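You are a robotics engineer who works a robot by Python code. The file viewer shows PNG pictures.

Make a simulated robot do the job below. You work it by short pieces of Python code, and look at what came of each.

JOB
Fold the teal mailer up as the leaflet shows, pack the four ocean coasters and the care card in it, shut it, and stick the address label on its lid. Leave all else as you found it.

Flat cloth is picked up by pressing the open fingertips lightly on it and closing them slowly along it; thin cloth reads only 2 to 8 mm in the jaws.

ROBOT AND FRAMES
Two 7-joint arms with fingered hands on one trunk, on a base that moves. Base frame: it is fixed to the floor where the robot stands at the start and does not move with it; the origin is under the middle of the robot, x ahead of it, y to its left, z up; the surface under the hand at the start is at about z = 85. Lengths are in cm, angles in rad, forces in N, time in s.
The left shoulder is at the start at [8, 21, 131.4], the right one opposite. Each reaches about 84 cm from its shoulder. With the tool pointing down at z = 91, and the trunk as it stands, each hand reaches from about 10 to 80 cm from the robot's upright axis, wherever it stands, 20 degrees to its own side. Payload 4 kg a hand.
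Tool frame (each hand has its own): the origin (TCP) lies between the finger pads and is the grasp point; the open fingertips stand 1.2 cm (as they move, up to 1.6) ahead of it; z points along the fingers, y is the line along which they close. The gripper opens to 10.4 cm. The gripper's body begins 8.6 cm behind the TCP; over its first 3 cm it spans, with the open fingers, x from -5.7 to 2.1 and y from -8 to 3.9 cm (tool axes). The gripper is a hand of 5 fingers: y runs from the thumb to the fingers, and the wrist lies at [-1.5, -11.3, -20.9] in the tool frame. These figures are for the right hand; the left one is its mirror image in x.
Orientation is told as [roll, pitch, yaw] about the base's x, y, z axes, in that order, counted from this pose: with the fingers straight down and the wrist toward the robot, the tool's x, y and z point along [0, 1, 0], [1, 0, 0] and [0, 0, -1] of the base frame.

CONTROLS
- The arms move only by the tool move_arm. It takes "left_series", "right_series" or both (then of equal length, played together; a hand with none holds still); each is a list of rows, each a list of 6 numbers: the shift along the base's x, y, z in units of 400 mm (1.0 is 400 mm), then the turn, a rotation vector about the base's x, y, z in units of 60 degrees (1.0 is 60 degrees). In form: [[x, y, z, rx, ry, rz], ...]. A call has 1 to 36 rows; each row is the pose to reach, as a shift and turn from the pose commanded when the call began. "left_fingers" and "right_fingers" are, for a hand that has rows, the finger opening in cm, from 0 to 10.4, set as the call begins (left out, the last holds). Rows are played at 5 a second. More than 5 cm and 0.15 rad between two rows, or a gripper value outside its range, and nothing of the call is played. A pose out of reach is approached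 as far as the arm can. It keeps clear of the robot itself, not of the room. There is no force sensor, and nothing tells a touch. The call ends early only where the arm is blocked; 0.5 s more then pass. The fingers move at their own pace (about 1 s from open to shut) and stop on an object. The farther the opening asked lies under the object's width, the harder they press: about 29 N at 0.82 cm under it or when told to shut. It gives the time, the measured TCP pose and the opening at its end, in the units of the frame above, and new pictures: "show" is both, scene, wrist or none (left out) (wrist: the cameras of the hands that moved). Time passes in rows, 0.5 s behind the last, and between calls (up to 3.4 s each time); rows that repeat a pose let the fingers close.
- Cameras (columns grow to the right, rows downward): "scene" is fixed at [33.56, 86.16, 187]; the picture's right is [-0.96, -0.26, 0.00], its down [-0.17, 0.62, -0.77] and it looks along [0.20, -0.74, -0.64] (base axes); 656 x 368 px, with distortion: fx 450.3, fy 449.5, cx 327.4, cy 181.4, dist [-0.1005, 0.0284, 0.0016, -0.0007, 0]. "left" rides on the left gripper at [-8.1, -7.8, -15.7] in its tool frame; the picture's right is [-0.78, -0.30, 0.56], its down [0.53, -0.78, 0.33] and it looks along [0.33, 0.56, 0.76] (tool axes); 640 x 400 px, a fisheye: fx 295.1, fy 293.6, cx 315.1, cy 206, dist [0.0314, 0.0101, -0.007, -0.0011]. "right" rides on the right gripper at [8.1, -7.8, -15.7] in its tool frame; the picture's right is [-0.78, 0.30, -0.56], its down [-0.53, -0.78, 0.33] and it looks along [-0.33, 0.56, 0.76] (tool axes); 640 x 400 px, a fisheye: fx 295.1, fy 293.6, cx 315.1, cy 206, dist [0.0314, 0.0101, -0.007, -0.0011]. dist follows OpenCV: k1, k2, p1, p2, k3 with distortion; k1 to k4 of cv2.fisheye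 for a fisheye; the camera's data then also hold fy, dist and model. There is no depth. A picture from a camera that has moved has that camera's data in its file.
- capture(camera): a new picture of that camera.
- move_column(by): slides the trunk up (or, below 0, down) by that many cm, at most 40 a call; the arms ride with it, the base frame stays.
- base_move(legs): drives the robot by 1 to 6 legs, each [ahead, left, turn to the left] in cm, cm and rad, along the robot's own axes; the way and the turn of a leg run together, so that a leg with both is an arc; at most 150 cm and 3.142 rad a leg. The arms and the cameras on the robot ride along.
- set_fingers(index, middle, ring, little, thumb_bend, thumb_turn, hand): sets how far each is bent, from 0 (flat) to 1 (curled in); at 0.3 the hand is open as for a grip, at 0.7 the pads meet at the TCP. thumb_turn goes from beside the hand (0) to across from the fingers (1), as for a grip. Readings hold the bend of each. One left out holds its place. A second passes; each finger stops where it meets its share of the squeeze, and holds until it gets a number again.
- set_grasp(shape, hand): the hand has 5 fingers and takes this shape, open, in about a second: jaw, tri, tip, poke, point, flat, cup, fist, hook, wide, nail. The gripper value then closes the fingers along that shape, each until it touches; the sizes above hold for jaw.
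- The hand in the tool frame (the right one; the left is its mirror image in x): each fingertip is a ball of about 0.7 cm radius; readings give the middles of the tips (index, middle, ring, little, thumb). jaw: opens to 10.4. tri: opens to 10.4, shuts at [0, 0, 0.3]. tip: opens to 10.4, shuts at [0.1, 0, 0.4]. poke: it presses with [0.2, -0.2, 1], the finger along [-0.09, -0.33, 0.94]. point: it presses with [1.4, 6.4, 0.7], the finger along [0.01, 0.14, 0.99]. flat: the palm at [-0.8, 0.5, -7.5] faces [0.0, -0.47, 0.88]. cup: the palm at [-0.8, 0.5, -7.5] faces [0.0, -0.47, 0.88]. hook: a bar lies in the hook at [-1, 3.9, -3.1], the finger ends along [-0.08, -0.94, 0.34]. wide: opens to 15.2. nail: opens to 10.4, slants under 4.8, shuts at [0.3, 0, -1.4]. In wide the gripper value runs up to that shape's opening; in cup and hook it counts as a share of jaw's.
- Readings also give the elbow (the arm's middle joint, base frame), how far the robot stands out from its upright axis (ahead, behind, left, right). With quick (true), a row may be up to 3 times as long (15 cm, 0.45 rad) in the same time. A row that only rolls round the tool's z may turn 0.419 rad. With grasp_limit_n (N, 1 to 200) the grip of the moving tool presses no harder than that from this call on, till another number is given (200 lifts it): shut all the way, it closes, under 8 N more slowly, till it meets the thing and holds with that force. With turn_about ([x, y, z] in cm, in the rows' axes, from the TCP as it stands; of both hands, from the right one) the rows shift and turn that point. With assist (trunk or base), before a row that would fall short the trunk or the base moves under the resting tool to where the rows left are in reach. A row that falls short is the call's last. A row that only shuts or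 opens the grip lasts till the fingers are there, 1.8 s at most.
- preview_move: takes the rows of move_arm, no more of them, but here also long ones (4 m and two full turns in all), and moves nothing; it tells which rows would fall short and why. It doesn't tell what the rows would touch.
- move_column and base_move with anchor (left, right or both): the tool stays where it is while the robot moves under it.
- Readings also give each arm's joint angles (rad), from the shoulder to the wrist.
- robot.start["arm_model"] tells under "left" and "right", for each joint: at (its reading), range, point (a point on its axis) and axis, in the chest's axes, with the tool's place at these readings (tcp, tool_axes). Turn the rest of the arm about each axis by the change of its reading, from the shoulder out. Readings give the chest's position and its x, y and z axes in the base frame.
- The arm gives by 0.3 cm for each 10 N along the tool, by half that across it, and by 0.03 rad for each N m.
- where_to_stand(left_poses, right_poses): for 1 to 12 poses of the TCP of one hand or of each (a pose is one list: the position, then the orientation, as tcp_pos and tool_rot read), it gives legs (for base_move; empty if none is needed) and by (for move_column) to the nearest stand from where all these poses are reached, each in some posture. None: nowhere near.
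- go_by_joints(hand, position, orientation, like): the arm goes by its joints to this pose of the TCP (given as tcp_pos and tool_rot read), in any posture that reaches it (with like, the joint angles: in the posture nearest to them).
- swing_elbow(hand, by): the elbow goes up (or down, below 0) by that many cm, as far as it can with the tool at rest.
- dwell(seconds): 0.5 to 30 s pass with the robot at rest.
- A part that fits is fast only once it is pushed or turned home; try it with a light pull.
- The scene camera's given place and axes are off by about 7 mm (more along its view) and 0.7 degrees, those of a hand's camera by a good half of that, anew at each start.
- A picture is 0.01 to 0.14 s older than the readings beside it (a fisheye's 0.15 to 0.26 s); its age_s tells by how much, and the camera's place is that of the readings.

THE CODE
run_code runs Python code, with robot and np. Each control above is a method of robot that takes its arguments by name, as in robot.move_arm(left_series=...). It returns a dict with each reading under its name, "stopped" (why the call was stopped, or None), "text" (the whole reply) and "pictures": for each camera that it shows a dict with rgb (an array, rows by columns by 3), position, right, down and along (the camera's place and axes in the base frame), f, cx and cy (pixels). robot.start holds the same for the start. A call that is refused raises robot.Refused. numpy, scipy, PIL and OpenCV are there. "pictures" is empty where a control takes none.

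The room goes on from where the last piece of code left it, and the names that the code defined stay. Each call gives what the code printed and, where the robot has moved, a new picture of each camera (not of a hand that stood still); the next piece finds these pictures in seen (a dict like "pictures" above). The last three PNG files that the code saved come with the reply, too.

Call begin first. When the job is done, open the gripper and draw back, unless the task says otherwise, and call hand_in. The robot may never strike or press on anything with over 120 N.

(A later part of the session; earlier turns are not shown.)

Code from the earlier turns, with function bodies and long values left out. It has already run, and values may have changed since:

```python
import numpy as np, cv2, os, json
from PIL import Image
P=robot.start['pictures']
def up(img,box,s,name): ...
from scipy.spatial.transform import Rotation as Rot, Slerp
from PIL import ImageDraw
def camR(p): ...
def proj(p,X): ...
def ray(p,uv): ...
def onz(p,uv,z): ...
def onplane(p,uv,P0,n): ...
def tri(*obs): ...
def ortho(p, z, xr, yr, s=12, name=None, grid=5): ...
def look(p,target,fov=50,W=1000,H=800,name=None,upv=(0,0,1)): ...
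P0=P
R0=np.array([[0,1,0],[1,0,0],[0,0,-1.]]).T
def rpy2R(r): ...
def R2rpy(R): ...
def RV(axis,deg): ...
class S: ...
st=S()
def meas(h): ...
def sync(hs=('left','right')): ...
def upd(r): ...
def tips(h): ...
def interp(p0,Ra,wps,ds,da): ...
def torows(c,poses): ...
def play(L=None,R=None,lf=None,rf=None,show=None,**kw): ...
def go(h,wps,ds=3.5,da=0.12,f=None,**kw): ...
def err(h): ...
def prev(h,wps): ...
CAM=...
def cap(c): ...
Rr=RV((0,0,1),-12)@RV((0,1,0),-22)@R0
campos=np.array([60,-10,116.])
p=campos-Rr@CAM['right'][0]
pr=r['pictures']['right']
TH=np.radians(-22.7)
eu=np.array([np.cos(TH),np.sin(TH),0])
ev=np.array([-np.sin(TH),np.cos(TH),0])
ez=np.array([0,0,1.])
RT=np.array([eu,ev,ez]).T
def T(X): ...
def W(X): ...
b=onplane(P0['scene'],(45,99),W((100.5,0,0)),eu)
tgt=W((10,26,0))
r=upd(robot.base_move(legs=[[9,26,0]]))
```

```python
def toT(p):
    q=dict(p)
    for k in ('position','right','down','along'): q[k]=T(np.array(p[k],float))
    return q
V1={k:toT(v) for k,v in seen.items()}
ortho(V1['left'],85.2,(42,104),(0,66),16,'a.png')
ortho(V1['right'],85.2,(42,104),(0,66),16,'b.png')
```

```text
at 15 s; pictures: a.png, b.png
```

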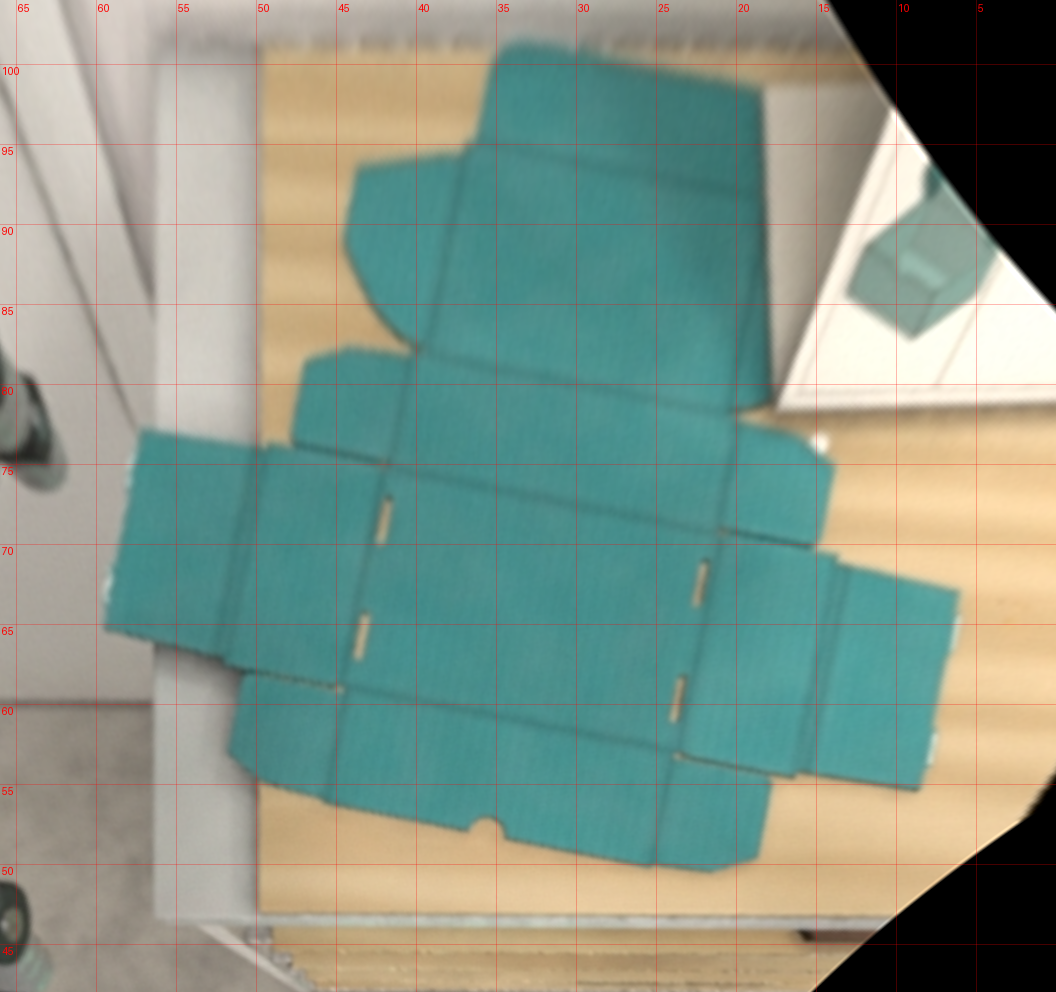

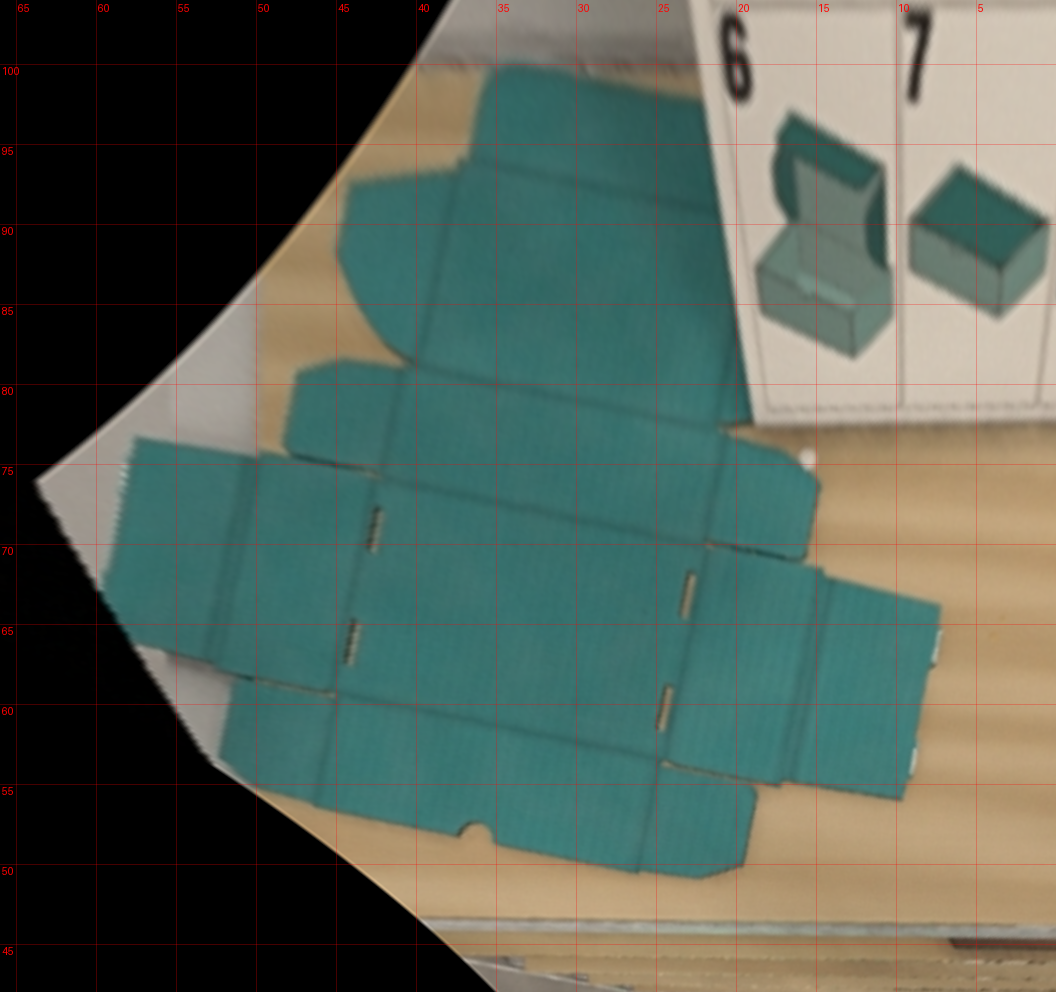

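```python
def meas(h): return T(np.array(st.r[h+'_tcp_pos'],float)),RT.T@rpy2R(st.r[h+'_tool_rot'])
def torows(c,poses):
    return [list(map(float,np.r_[W(p-c[0])/40.,W(Rot.from_matrix(R@c[1].T).as_rotvec())/(np.pi/3)])) for p,R in poses]
def O(yaw=0,pitch=0,roll=0):
    # pitch>0: fingers lean forward (away from the wrist side)
    return RV((0,0,1),yaw)@RV((0,1,0),-pitch)@RV((1,0,0),roll)@R0
def A(*a): return np.array(a,float)
sync()
print(st.cmd)
views=[]
def snap(c):
    p=toT(cap(c)); p['cam']=c
    if c!='scene': p['tool']=meas(c)
    views.append(p); return p
for c in ('left','right','scene'): snap(c)
upd(robot.set_grasp(shape='fist',hand='left'))
for pos,o in [((66,52,106),O(-30,0)),((80,44,100),O(-60,10)),((72,40,103),O(0,0))]:
    pos=A(*pos);t=prev('left',(pos,o));print(t[:60])
    if t.startswith('every'):
        go('left',(pos,o));p=snap('left');print(err('left'))
ims=[v['rgb'] for v in views[3:]]
Image.fromarray(np.vstack(ims)).save('a.png')
```

```text
{'left': (array([ 46.67,  51.04, 112.24]), array([[-0.,  1.,  0.],
       [ 1.,  0.,  0.],
       [ 0.,  0., -1.]])), 'right': (array([ 46.58,   0.99, 112.01]), array([[-0.,  1.,  0.],
       [ 1.,  0.,  0.],
       [ 0.,  0., -1.]]))}
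every row is in reach
left fingertips at the last pose, as n
(array([ 0.07,  0.28, -0.32]), array([-0.16, -0.04,  0.16]))
every row is in reach
left fingertips at the last pose, as n
(array([-0.08,  0.26,  0.03]), array([-0.13,  0.06,  0.17]))
every row is in reach
left fingertips at the last pose, as n
(array([-0.13,  0.2 , -0.19]), array([-0.17, -0.11,  0.24]))
at 24 s; pictures: scene, left, a.png
```

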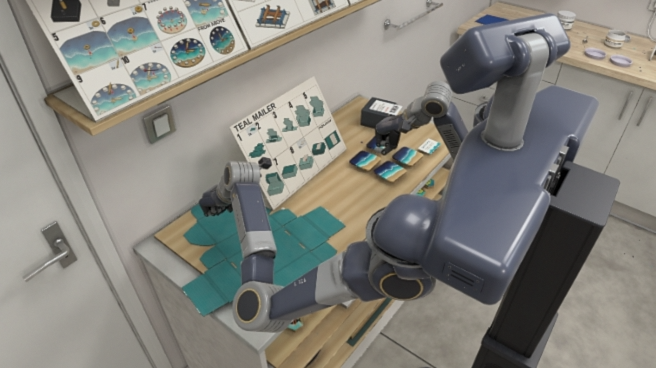

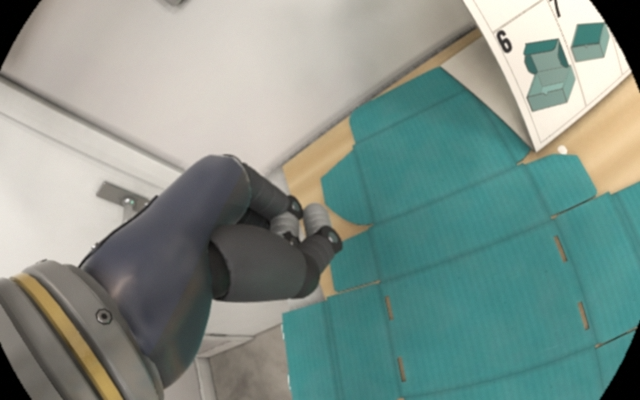

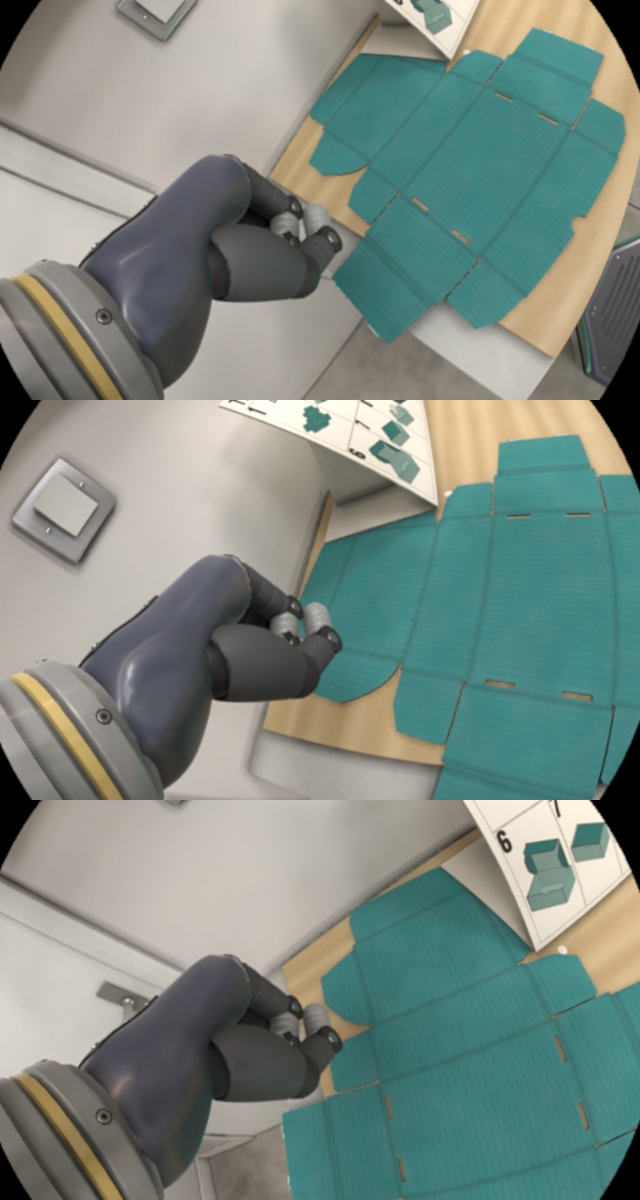

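```python
look(views[4],(88,17,87),55,1100,700,name='a.png')
go('left',(A(55,55,110),O(0)))
ims=[]
for pos,o in [((62,15,105),O(30,0)),((66,22,103),O(65,5)),((58,28,104),O(0,0))]:
    pos=A(*pos);t=prev('right',(pos,o));print(t[:60])
    if t.startswith('every'):
        go('right',(pos,o));p=snap('right');print(err('right'));ims.append(p['rgb'])
Image.fromarray(np.vstack(ims)).save('b.png')
```

```text
every row is in reach
right fingertips at the last pose, as 
(array([-0.02,  0.27, -0.21]), array([-0.07, -0.11, -0.25]))
every row is in reach
right fingertips at the last pose, as 
(array([ 0.01,  0.41, -0.07]), array([ 0.05, -0.27, -0.09]))
every row is in reach
right fingertips at the last pose, as 
(array([0.03, 0.25, 0.07]), array([-0.17, -0.23, -0.28]))
at 33 s; pictures: scene, right, left, a.png, b.png
```

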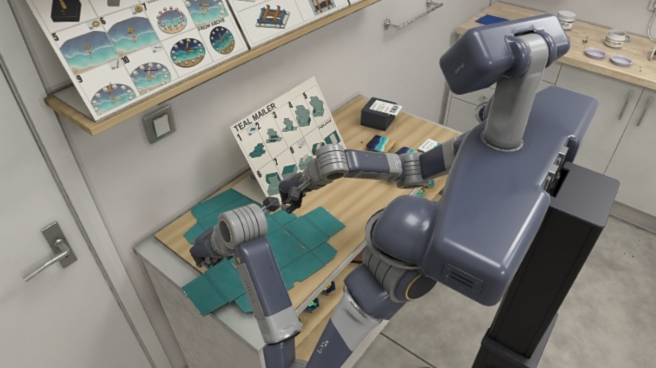

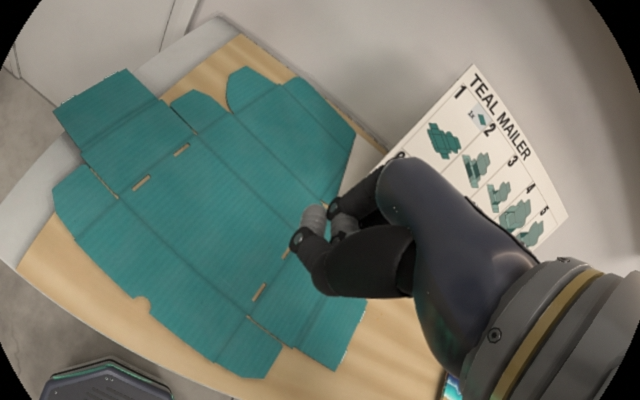

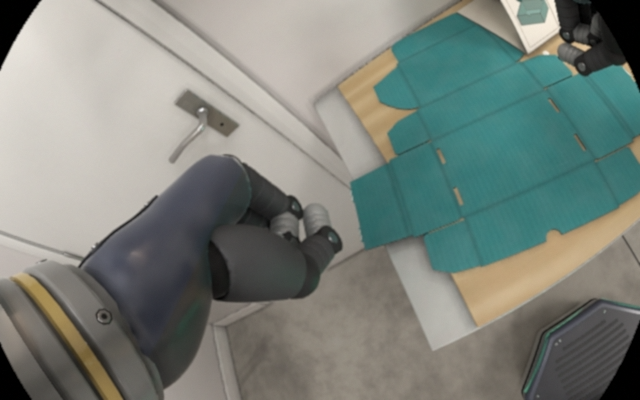

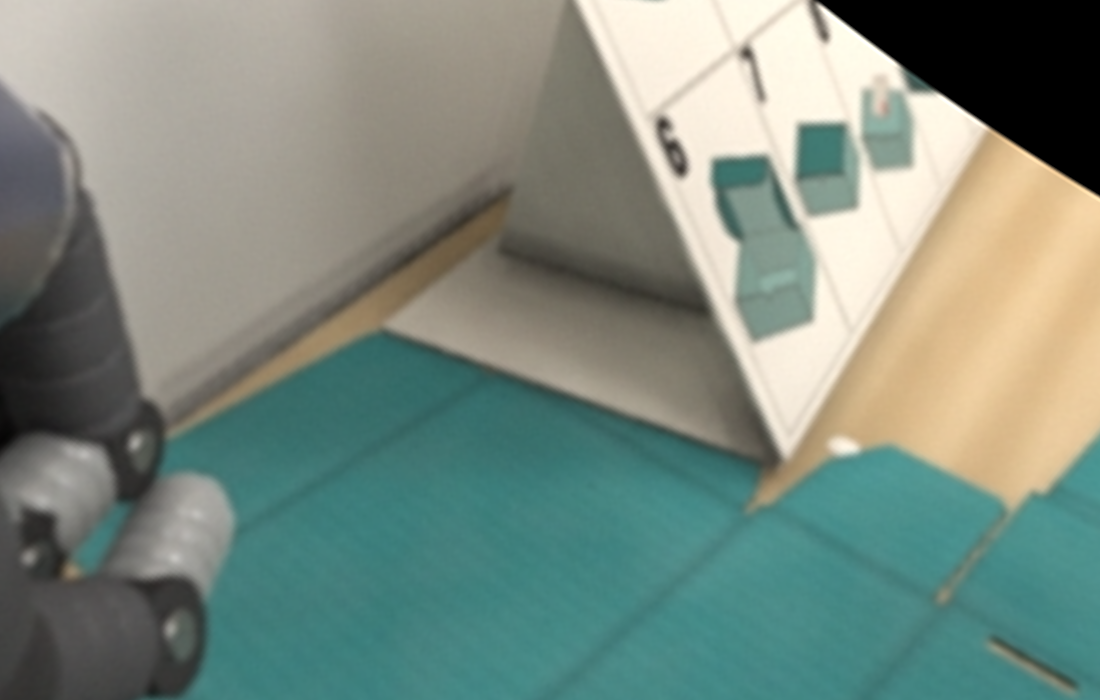

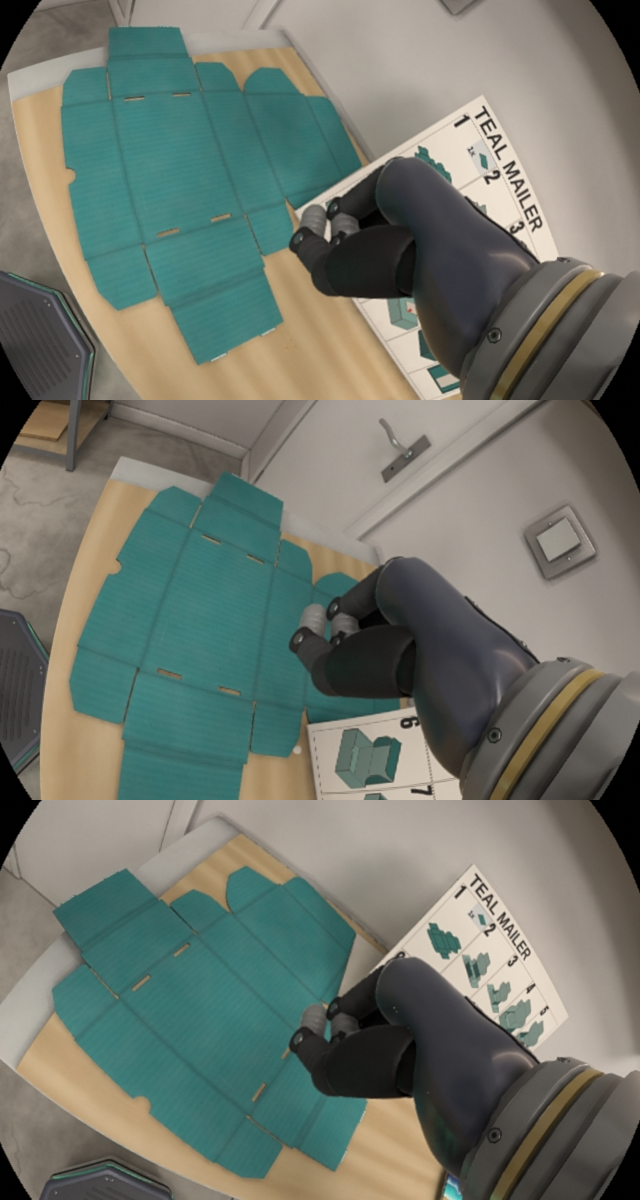

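```python
from scipy.optimize import least_squares
def patch(p,c,half,s=12,z=85.2):
    xs=c[0]+np.arange(half*s,-half*s-1,-1)/s; ys=c[1]+np.arange(half*s,-half*s-1,-1)/s
    Y,X=np.meshgrid(ys,xs);uv=proj(p,np.stack([X,Y,np.full_like(X,z)],-1)).astype(np.float32)
    ok=(uv[...,0].min()>1 and uv[...,0].max()<p['rgb'].shape[1]-2 and uv[...,1].min()>1 and uv[...,1].max()<p['rgb'].shape[0]-2)
    im=cv2.remap(np.ascontiguousarray(p['rgb']),uv[...,0],uv[...,1],cv2.INTER_CUBIC).astype(np.float32)
    return im,ok
feats=[(71.5,42.0),(64.2,43.4),(67.5,22.2),(60.3,23.6),(52.5,35.6),(82,40),(78,20.3),(76.2,47.7),(61.8,51),(55.3,17.5),(69.6,14.5),(54.7,8.6),(67,6.2),(77,57.2),(64.6,59.4),(49.7,21.5),(50.4,18.8),(57,51.7),(93.7,43.7),(94.6,36.8),(47,49.8),(76.3,14.8),(81.5,47)]
ref=views[3]
refoff=np.zeros(2)
obs=[]
S_=12
def feat_img(im): 
    g=im[...,0]-0.5*im[...,1]; return cv2.GaussianBlur(g,(0,0),1.5)
hv=[i for i,v in enumerate(views)]
for j,f in enumerate(feats):
    t,ok=patch(ref,f,2.2 if False else 2)
    if not ok: print('ref miss',j); continue
    t=feat_img(t)
    for i in hv:
        im,ok=patch(views[i],f,4)
        im2,ok=patch(views[i],f,2)
        if not ok: continue
        m=cv2.matchTemplate(feat_img(im),t,cv2.TM_CCOEFF_NORMED)
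        r_,c_=np.unravel_index(m.argmax(),m.shape)
        if m.max()<0.85 or min(r_,c_)==0 or max(r_,c_)==m.shape[0]-1: continue
        dr=0.5*(m[r_-1,c_]-m[r_+1,c_])/(m[r_-1,c_]-2*m[r_,c_]+m[r_+1,c_]);dc=0.5*(m[r_,c_-1]-m[r_,c_+1])/(m[r_,c_-1]-2*m[r_,c_]+m[r_,c_+1])
        X=A(f[0]-(r_+dr-24)/S_,f[1]-(c_+dc-24)/S_,85.2)
        obs.append((i,j,proj(views[i],X)))
print(len(obs),[sum(o[0]==i for o in obs) for i in hv])
def corr(p,x):
    q=dict(p);Rc=camR(p)
    q['position']=np.array(p['position'])+Rc.T@x[:3]
    Rn=Rot.from_rotvec(x[3:6]).as_matrix()@Rc
    q['right'],q['down'],q['along']=Rn
    return q
ci={'left':0,'right':1,'scene':2}
def res(x):
    pts=x[18:].reshape(-1,3);cs=[corr(v,x[6*ci[v['cam']]:6*ci[v['cam']]+6]) for v in views]
    r=[(proj(cs[i],pts[j])-uv)/0.5 for i,j,uv in obs]
    pri=np.r_[x[0:3]/0.3,x[3:6]/0.005,x[6:9]/0.3,x[9:12]/0.005,x[12:15]/0.7,x[15:18]/0.01]
    return np.r_[np.concatenate(r),pri,(pts[:,2]-85.2)/3,((pts[:,:2]-np.array(feats))/10).ravel()]
x0=np.r_[np.zeros(18),np.array([[f[0],f[1],85.2] for f in feats]).ravel()]
sol=least_squares(res,x0,loss='soft_l1',x_scale='jac')
x=sol.x
print(x[:18].reshape(3,6)*A(1,1,1,57.3,57.3,57.3))
pts=x[18:].reshape(-1,3)
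for j,f in enumerate(feats): print(j,f,pts[j],sum(o[1]==j for o in obs))
rr=res(x)[:2*len(obs)].reshape(-1,2)*0.5
print('rms px',[np.round(np.sqrt(np.mean([rr[k]@rr[k] for k,o in enumerate(obs) if o[0]==i])),2) for i in hv])
```

```text
151 [21, 18, 10, 23, 13, 12, 20, 18, 16]
[[ 0.62  0.03  0.49 -0.11  0.44 -0.92]
 [-0.31  0.24 -0.25 -0.32 -0.22 -0.07]
 [-0.12 -0.18  1.37 -0.13 -0.6  -0.94]]
0 (71.5, 42.0) [70.86 42.22 86.12] 8
1 (64.2, 43.4) [63.78 43.64 86.15] 9
2 (67.5, 22.2) [66.84 23.28 85.89] 7
3 (60.3, 23.6) [59.95 24.69 85.83] 8
4 (52.5, 35.6) [52.58 36.34 85.8 ] 6
5 (82, 40) [80.88 40.15 86.16] 9
6 (78, 20.3) [76.85 21.38 85.95] 7
7 (76.2, 47.7) [75.34 47.65 86.29] 9
8 (61.8, 51) [61.7  51.04 85.95] 7
9 (55.3, 17.5) [55.07 18.95 85.68] 7
10 (69.6, 14.5) [68.74 15.93 85.87] 7
11 (54.7, 8.6) [54.4  10.37 85.52] 6
12 (67, 6.2) [66.19  8.05 85.75] 5
13 (77, 57.2) [76.98 57.   85.19] 1
14 (64.6, 59.4) [64.47 58.98 86.24] 6
15 (49.7, 21.5) [49.75 22.82 85.61] 6
16 (50.4, 18.8) [50.41 20.23 85.56] 6
17 (57, 51.7) [57.11 51.72 85.99] 6
18 (93.7, 43.7) [91.87 43.56 86.59] 6
19 (94.6, 36.8) [92.71 36.95 86.47] 7
20 (47, 49.8) [47.41 49.93 85.72] 3
21 (76.3, 14.8) [75.01 16.25 86.1 ] 6
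22 (81.5, 47) [80.41 46.9  86.3 ] 9
rms px [np.float64(0.58), np.float64(0.78), np.float64(2.73), np.float64(0.63), np.float64(0.95), np.float64(0.98), np.float64(0.75), np.float64(0.68), np.float64(1.52)]
at 33 s; pictures: none, as the robot has not moved
```

```python
for k,o in enumerate(obs):
    if np.linalg.norm(rr[k])>1.5: print(o[0],o[1],rr[k])
obs2=[o for k,o in enumerate(obs) if np.linalg.norm(rr[k])<2.5]
nv=len(views);nf=len(feats)
def res2(x,flat):
    pts=x[18:18+3*nf].reshape(-1,3);dv=x[18+3*nf:-1].reshape(nv,6);z=x[-1]
    cs=[corr(v,x[6*ci[v['cam']]:6*ci[v['cam']]+6]+dv[i]) for i,v in enumerate(views)]
    r=[(proj(cs[i],pts[j])-uv)/0.5 for i,j,uv in obs2]
    pri=np.r_[x[0:3]/0.25,x[3:6]/0.005,x[6:9]/0.25,x[9:12]/0.005,x[12:15]/0.7,x[15:18]/0.01]
    return np.r_[np.concatenate(r),pri,(pts[:,2]-z)/flat,((pts[:,:2]-np.array(feats))/10).ravel(),(dv/A(.08,.08,.08,.002,.002,.002)).ravel()]
for flat in (3,0.05):
    s2=least_squares(res2,np.r_[x0,np.zeros(6*nv),85.2],args=(flat,),loss='soft_l1',x_scale='jac');x=s2.x
    print('cost',s2.cost,'z',x[-1]);print(x[:18].reshape(3,6)*A(1,1,1,57.3,57.3,57.3))
    print(x[18+3*nf:-1].reshape(nv,6)*A(1,1,1,57.3,57.3,57.3))
    pts=x[18:18+3*nf].reshape(-1,3);print(pts[:,2])
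    rr2=res2(x,flat)[:2*len(obs2)].reshape(-1,2)*0.5
    print('rms px',[float(np.round(np.sqrt(np.mean([rr2[k]@rr2[k] for k,o in enumerate(obs2) if o[0]==i])),2)) for i in hv])
```

```text
8 4 [1.37 0.79]
8 7 [-1.69 -0.12]
8 9 [ 0.96 -1.59]
4 11 [0.39 1.71]
8 11 [ 0.37 -2.38]
8 15 [ 0.18 -1.79]
8 16 [ 0.72 -1.57]
8 17 [-0.12  1.55]
8 18 [-1.1  -1.11]
8 19 [-1.47 -1.23]
2 20 [-5.43  6.4 ]
5 22 [-2.36  1.94]
cost 45.336275421099394 z 86.21789908055818
[[ 0.04  0.15  0.24 -0.13  0.02 -0.49]
 [-0.07 -0.06 -0.56 -0.12 -0.12  0.1 ]
 [-0.06 -0.45  0.53 -0.26 -0.4  -0.15]]
[[-0.07  0.04 -0.02  0.14 -0.02  0.07]
 [-0.04 -0.17  0.07  0.05 -0.03 -0.02]
 [-0.   -0.    0.01 -0.01 -0.01 -0.01]
 [-0.    0.05 -0.14 -0.03 -0.   -0.04]
 [ 0.05 -0.    0.09 -0.02  0.   -0.19]
 [ 0.02 -0.1   0.06 -0.08  0.03  0.04]
 [ 0.04  0.03  0.    0.1   0.   -0.01]
 [ 0.01 -0.01 -0.1  -0.03 -0.07 -0.1 ]
 [-0.02  0.06 -0.02 -0.4   0.08  0.65]]
[86.22 86.23 86.17 86.16 86.15 86.26 86.15 86.32 86.1  86.19 86.2  86.2  86.27 86.18 86.28 86.16 86.17 86.12 86.42 86.35 85.92 86.4  86.39]
rms px [0.29, 0.32, 0.51, 0.24, 0.41, 0.24, 0.2, 0.21, 0.4]
cost 51.21774645554969 z 86.12834757042698
[[ 0.06  0.12  0.28 -0.04 -0.07 -0.55]
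 [-0.04 -0.08 -0.52  0.    0.01  0.08]
 [-0.06 -0.51  0.49 -0.21 -0.41 -0.07]]
[[-0.09  0.04 -0.02  0.14 -0.01  0.06]
 [-0.03 -0.16  0.07  0.08 -0.05 -0.  ]
 [-0.   -0.01  0.01 -0.01 -0.01 -0.  ]
 [ 0.    0.04 -0.15 -0.01 -0.   -0.02]
 [ 0.05 -0.01  0.07 -0.02 -0.01 -0.16]
 [ 0.03 -0.07  0.09 -0.08  0.02  0.02]
 [ 0.03  0.02 -0.    0.13  0.01 -0.  ]
 [ 0.02 -0.01 -0.11 -0.05 -0.03 -0.18]
 [-0.02  0.07 -0.01 -0.37  0.07  0.7 ]]
[86.12 86.14 86.11 86.12 86.13 86.12 86.1  86.15 86.11 86.13 86.12 86.13 86.14 86.13 86.14 86.13 86.13 86.12 86.14 86.13 86.11 86.16 86.16]
rms px [0.31, 0.31, 0.65, 0.21, 0.51, 0.26, 0.24, 0.31, 0.4]
at 33 s; pictures: none, as the robot has not moved
```

```python
CAL={'left':x[0:6].copy(),'right':x[6:12].copy(),'scene':x[12:18].copy()}
dvs=x[18+3*nf:-1].reshape(nv,6)
cv_=[corr(v,CAL[v['cam']]+dvs[i]) for i,v in enumerate(views)]
def snap(c,wait=True):
    if wait: upd(robot.dwell(seconds=0.5))
    p=corr(toT(cap(c)),CAL[c]); p['cam']=c
    if c!='scene': p['tool']=meas(c)
    return p
def sv(c):
    p=corr(toT(seen[c]),CAL[c]); p['cam']=c; return p
print(pts[:4])
cen=pts[:4].mean(0); dv_=(pts[0]+pts[1]-pts[2]-pts[3]); ang=np.degrees(np.arctan2(-dv_[0],dv_[1])); print(cen,ang,np.linalg.norm(dv_)/2)
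def inframe(p,c,ang):
    Rb=RV((0,0,1),ang);q=dict(p)
    q['position']=(np.array(p['position'])-A(c[0],c[1],0))@Rb
    for k in ('right','down','along'): q[k]=np.array(p[k])@Rb
    return q
ortho(inframe(cv_[3],cen,ang),86.13,(-17,36),(-28,28),20,'a.png',grid=2)
ortho(inframe(cv_[6],cen,ang),86.13,(-17,18),(-28,0),34,'b.png',grid=1)
```

```text
[[70.9  42.38 86.12]
 [63.76 43.8  86.14]
 [66.82 23.29 86.11]
 [59.9  24.7  86.12]]
[65.35 33.55 86.12] -11.733334616831831 19.50226672243937
at 33 s; pictures: a.png, b.png
```

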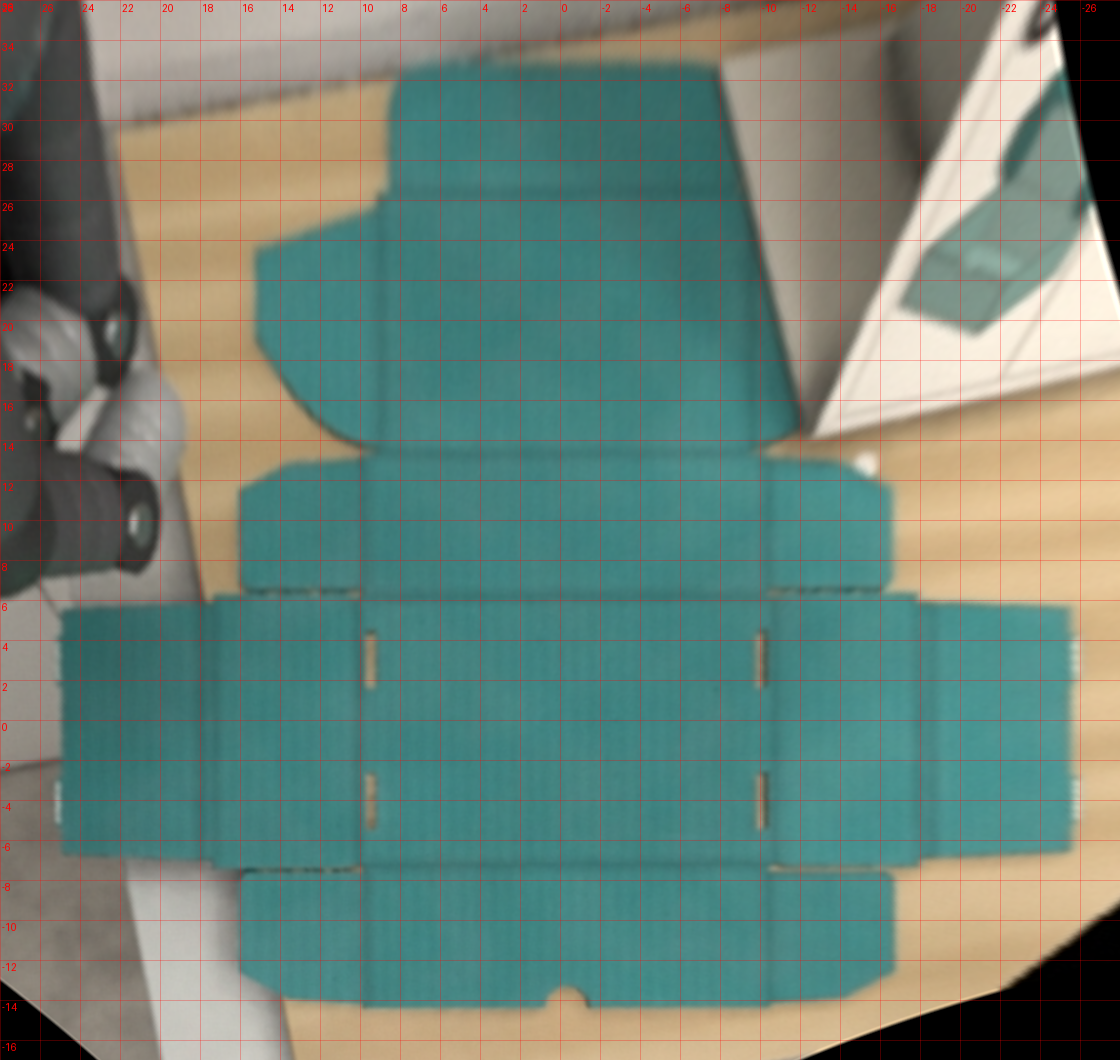

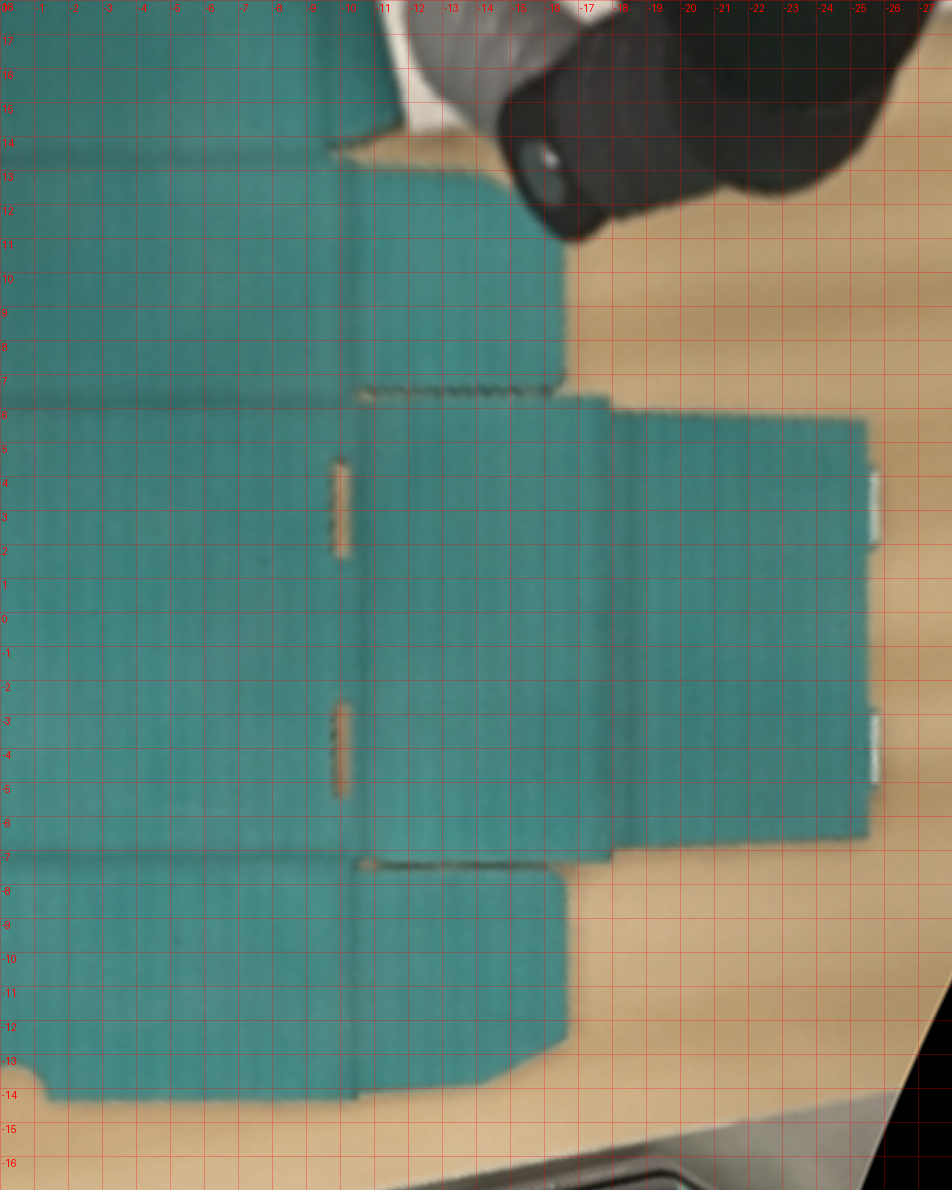

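```python
go('right',(A(54,14,106),O(65,35)))
go('left',(A(58,40,104),O(0,0)))
ims=[]
HS={}
def shot(lbl):
    p=snap('right');pl,Rl=meas('left')
    v=look(p,pl+A(-2,0,6),60,500,500);I=Image.fromarray(v['rgb']);D=ImageDraw.Draw(I);D.text((5,5),lbl,fill=(255,0,0))
    for t in tips('left'):
        q=proj(v,t);D.ellipse([q[0]-2,q[1]-2,q[0]+2,q[1]+2],fill=(255,0,0))
    HS[lbl]=(p,dict(st.r));print(lbl,st.r['left_bend'],st.r['left_fingertips'])
    ims.append(np.array(I))
for sh in ('jaw','poke','point','flat','nail'):
    upd(robot.set_grasp(shape=sh,hand='left'));shot(sh)
go('left',st.cmd['left'],f=0);shot('nail shut')
Image.fromarray(np.vstack([np.hstack(ims[:3]),np.hstack(ims[3:])])).save('a.png')
```

```text
jaw [0.31, 0.3, 0.3, 0.3, 0.34, 0.97] [[-0.74, 5.78, 0.32], [1.1, 5.84, 0.4], [2.76, 5.98, 0.01], [4.29, 5.77, -1.92], [0.02, -5.99, 0.18]]
poke [0.71, 0.93, 0.95, 0.96, 1.0, 0.99] [[-0.3, 0.03, 0.33], [0.75, -0.34, -4.68], [2.47, -0.62, -5.54], [3.84, -0.95, -6.12], [-0.68, -0.34, -4.06]]
point [0.29, 1.0, 1.0, 1.0, 0.99, 0.87] [[-1.4, 6.27, -0.03], [0.95, -0.68, -5.73], [2.55, -1.0, -6.18], [3.79, -1.03, -6.57], [-1.73, 3.08, -2.72]]
flat [0.0, 0.0, 0.0, 0.0, 0.7, 0.0] [[-1.15, 9.59, -2.5], [1.12, 10.62, -1.87], [3.33, 9.66, -2.34], [5.49, 7.64, -3.66], [-3.97, 5.7, -4.79]]
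nail [0.31, 0.93, 0.95, 0.96, 0.34, 0.97] [[-0.09, 5.85, 0.15], [0.89, -0.27, -4.69], [2.49, -0.69, -5.49], [3.64, -0.88, -6.19], [-0.01, -5.89, 0.17]]
nail shut [0.77, 0.95, 0.97, 0.98, 0.51, 1.0] [[-0.31, 0.32, -1.41], [0.88, -0.39, -5.11], [2.47, -0.71, -5.76], [3.54, -0.77, -6.58], [-0.23, -0.69, -1.58]]
at 52 s; pictures: scene, right, left, a.png
```

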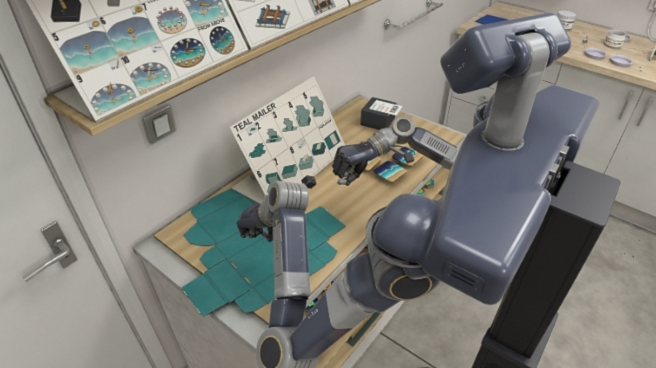

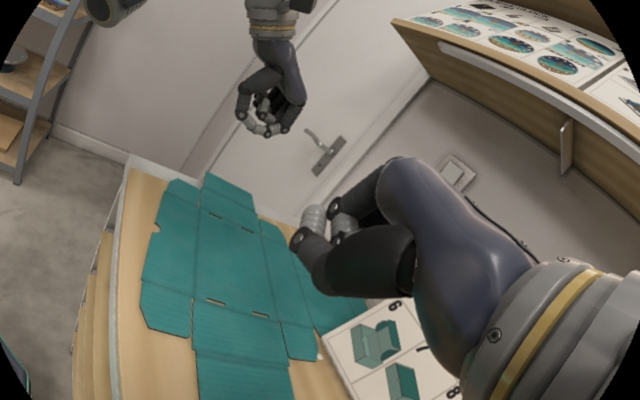

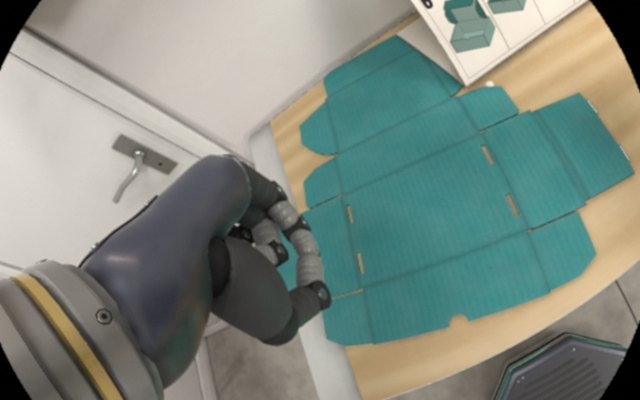

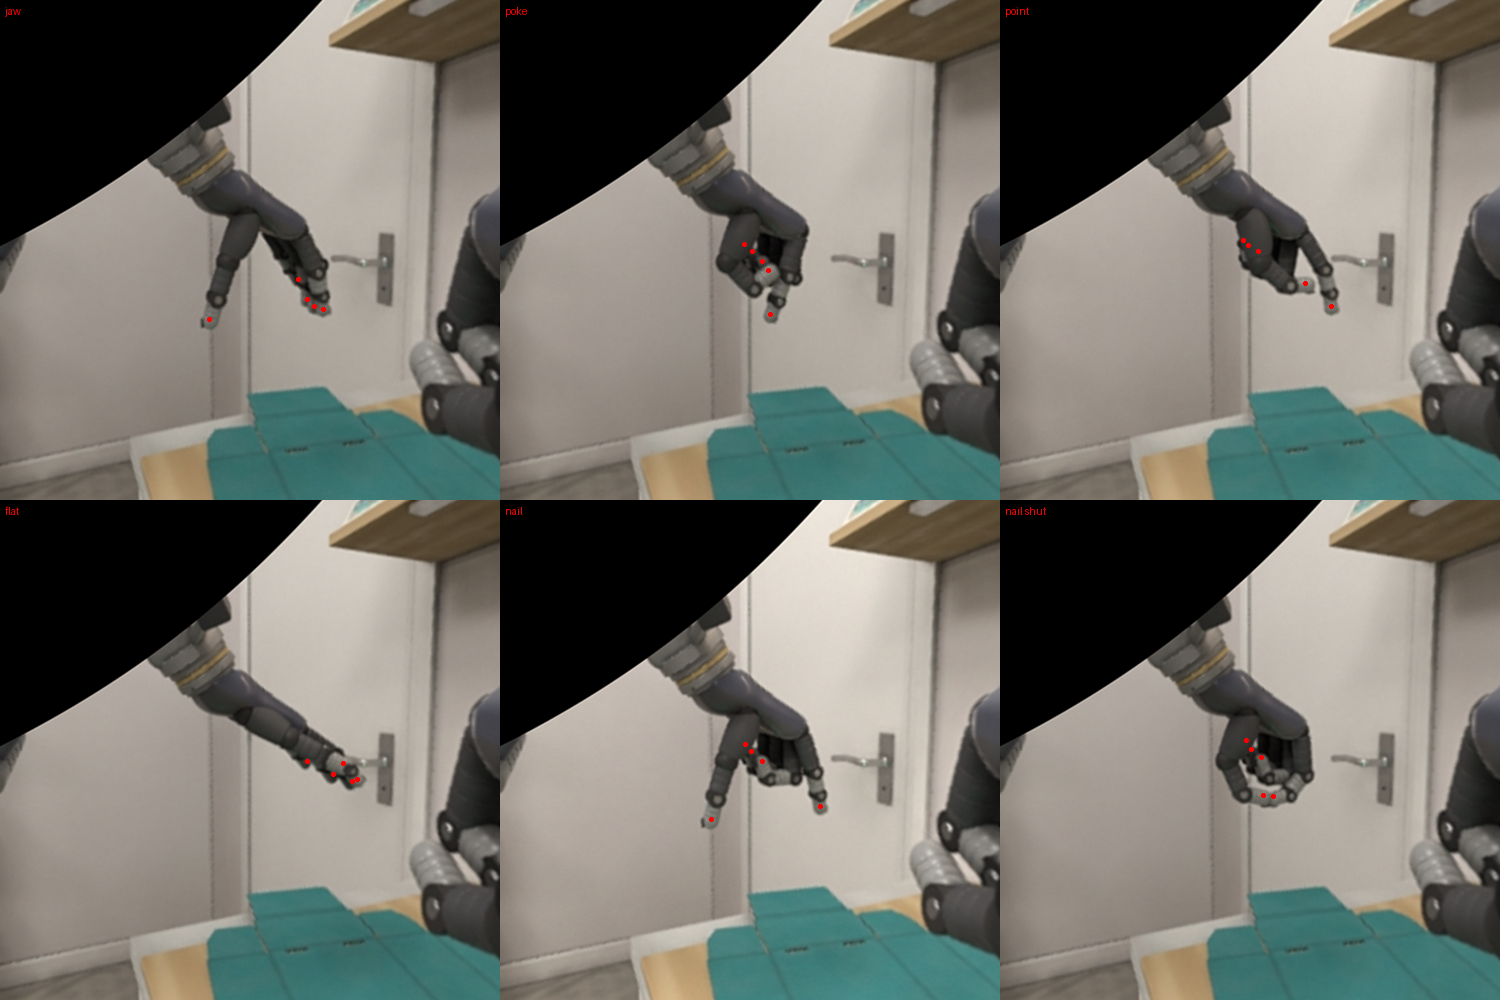

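```python
def side(p,h,pose=None,s=22):
    pl,Rl=pose or meas(h)
    # frame: X=-tool z (up), Y=-tool y (left)
    Rf=np.array([-Rl[:,2],-Rl[:,1],np.cross(-Rl[:,2],-Rl[:,1])]).T
    q=dict(p);q['position']=(np.array(p['position'])-pl)@Rf
    for k in ('right','down','along'): q[k]=np.array(p[k])@Rf
    return np.array(ortho(q,0,(-3,20),(-11,11),s,grid=2))
ims=[side(HS[k][0],'left') for k in ('jaw','poke','point')]
upd(robot.set_grasp(shape='tip',hand='left'));go('left',st.cmd['left'],f=0);p=snap('right');ims.append(side(p,'left'));print('tip shut',st.r['left_fingertips'])
upd(robot.set_grasp(shape='jaw',hand='left'))
FT={}
for b in (0,0.15,0.3,0.45,0.6,0.7,0.8,0.9):
    upd(robot.set_fingers(index=b,middle=b,ring=b,little=b,thumb_bend=0.0,thumb_turn=0.0,hand='left'));upd(robot.dwell(seconds=0.5))
    FT[b]=np.array(st.r['left_fingertips']);print(b,st.r['left_bend'],FT[b].tolist())
    if b==0.6: ims.append(side(snap('right'),'left'))
upd(robot.set_fingers(index=0,middle=0,ring=0,little=0,hand='left'))
for tb,tt in ((0,0.5),(0,1),(0.3,1),(0.5,1),(0.7,1),(1,1),(1,0.5),(1,0),(0.5,0),(0.5,0.5)):
    upd(robot.set_fingers(thumb_bend=tb,thumb_turn=tt,hand='left'));upd(robot.dwell(seconds=0.5))
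    print(tb,tt,st.r['left_bend'][4:],st.r['left_fingertips'][4])
    if (tb,tt)==(0,1): ims.append(side(snap('right'),'left'))
Image.fromarray(np.vstack([np.hstack(ims[:3]),np.hstack(ims[3:])])).save('a.png')
```

```text
tip shut [[-0.03, 1.6, 0.46], [0.82, -0.39, -4.68], [2.45, -0.69, -5.45], [3.59, -0.83, -6.23], [-0.12, -0.39, 0.29]]
0 [0.11, 0.0, 0.0, 0.01, 0.05, 0.48] [[-1.1, 8.39, -1.24], [1.05, 10.6, -1.85], [3.28, 9.83, -2.42], [5.3, 7.52, -3.65], [-7.38, -7.18, -3.29]]
0.15 [0.14, 0.15, 0.15, 0.13, 0.0, 0.06] [[-0.92, 7.97, -0.66], [1.09, 8.46, -0.33], [2.96, 7.99, -0.88], [4.81, 6.89, -2.74], [-10.73, -4.68, -9.01]]
0.3 [0.3, 0.3, 0.3, 0.29, 0.0, 0.06] [[-0.62, 5.91, 0.36], [1.04, 5.95, 0.46], [2.7, 6.09, -0.05], [4.36, 5.72, -2.0], [-10.73, -4.68, -9.01]]
0.45 [0.42, 0.45, 0.45, 0.44, 0.0, 0.06] [[-0.59, 4.34, 0.49], [1.13, 3.94, 0.37], [2.78, 3.92, 0.08], [4.28, 4.22, -1.34], [-10.73, -4.68, -9.01]]
0.6 [0.61, 0.6, 0.6, 0.46, 0.0, 0.04] [[-0.61, 2.07, 0.5], [1.11, 2.09, 0.44], [2.82, 2.1, -0.02], [4.71, 3.89, -1.1], [-10.77, -4.73, -8.96]]
0.7 [0.7, 0.7, 0.7, 0.54, 0.0, 0.03] [[-0.6, 0.71, 0.41], [1.14, 0.65, 0.43], [2.78, 0.69, 0.02], [4.23, 2.6, -0.85], [-10.69, -4.59, -9.08]]
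0.8 [0.79, 0.8, 0.8, 0.6, 0.0, 0.03] [[-0.5, -1.12, -1.23], [1.02, -1.06, -1.61], [2.45, -1.15, -1.93], [4.09, 1.69, -0.87], [-10.69, -4.59, -9.08]]
0.9 [0.9, 0.9, 0.9, 0.67, 0.0, 0.03] [[-0.39, -1.58, -3.83], [0.93, -1.36, -3.9], [2.4, -1.74, -4.33], [4.01, 0.88, -1.01], [-10.69, -4.59, -9.08]]
0 0.5 [0.02, 0.49] [-7.22, -7.43, -3.23]
0 1 [0.06, 0.95] [-0.36, -7.58, -0.54]
0.3 1 [0.31, 0.99] [-0.03, -5.92, 0.22]
0.5 1 [0.32, 1.0] [0.19, -4.7, 0.39]
0.7 1 [0.32, 1.0] [0.15, -1.6, 0.51]
1 1 [0.98, 0.72] [-1.2, 2.88, -1.85]
1 0.5 [0.97, 0.04] [-3.84, 4.16, -4.76]
1 0 [0.98, 0.0] [-4.21, 4.4, -5.24]
0.5 0 [0.52, 0.05] [-10.03, -0.59, -6.99]
0.5 0.5 [0.41, 0.36] [-6.64, -3.05, -1.76]
at 93 s; pictures: scene, left, a.png
```

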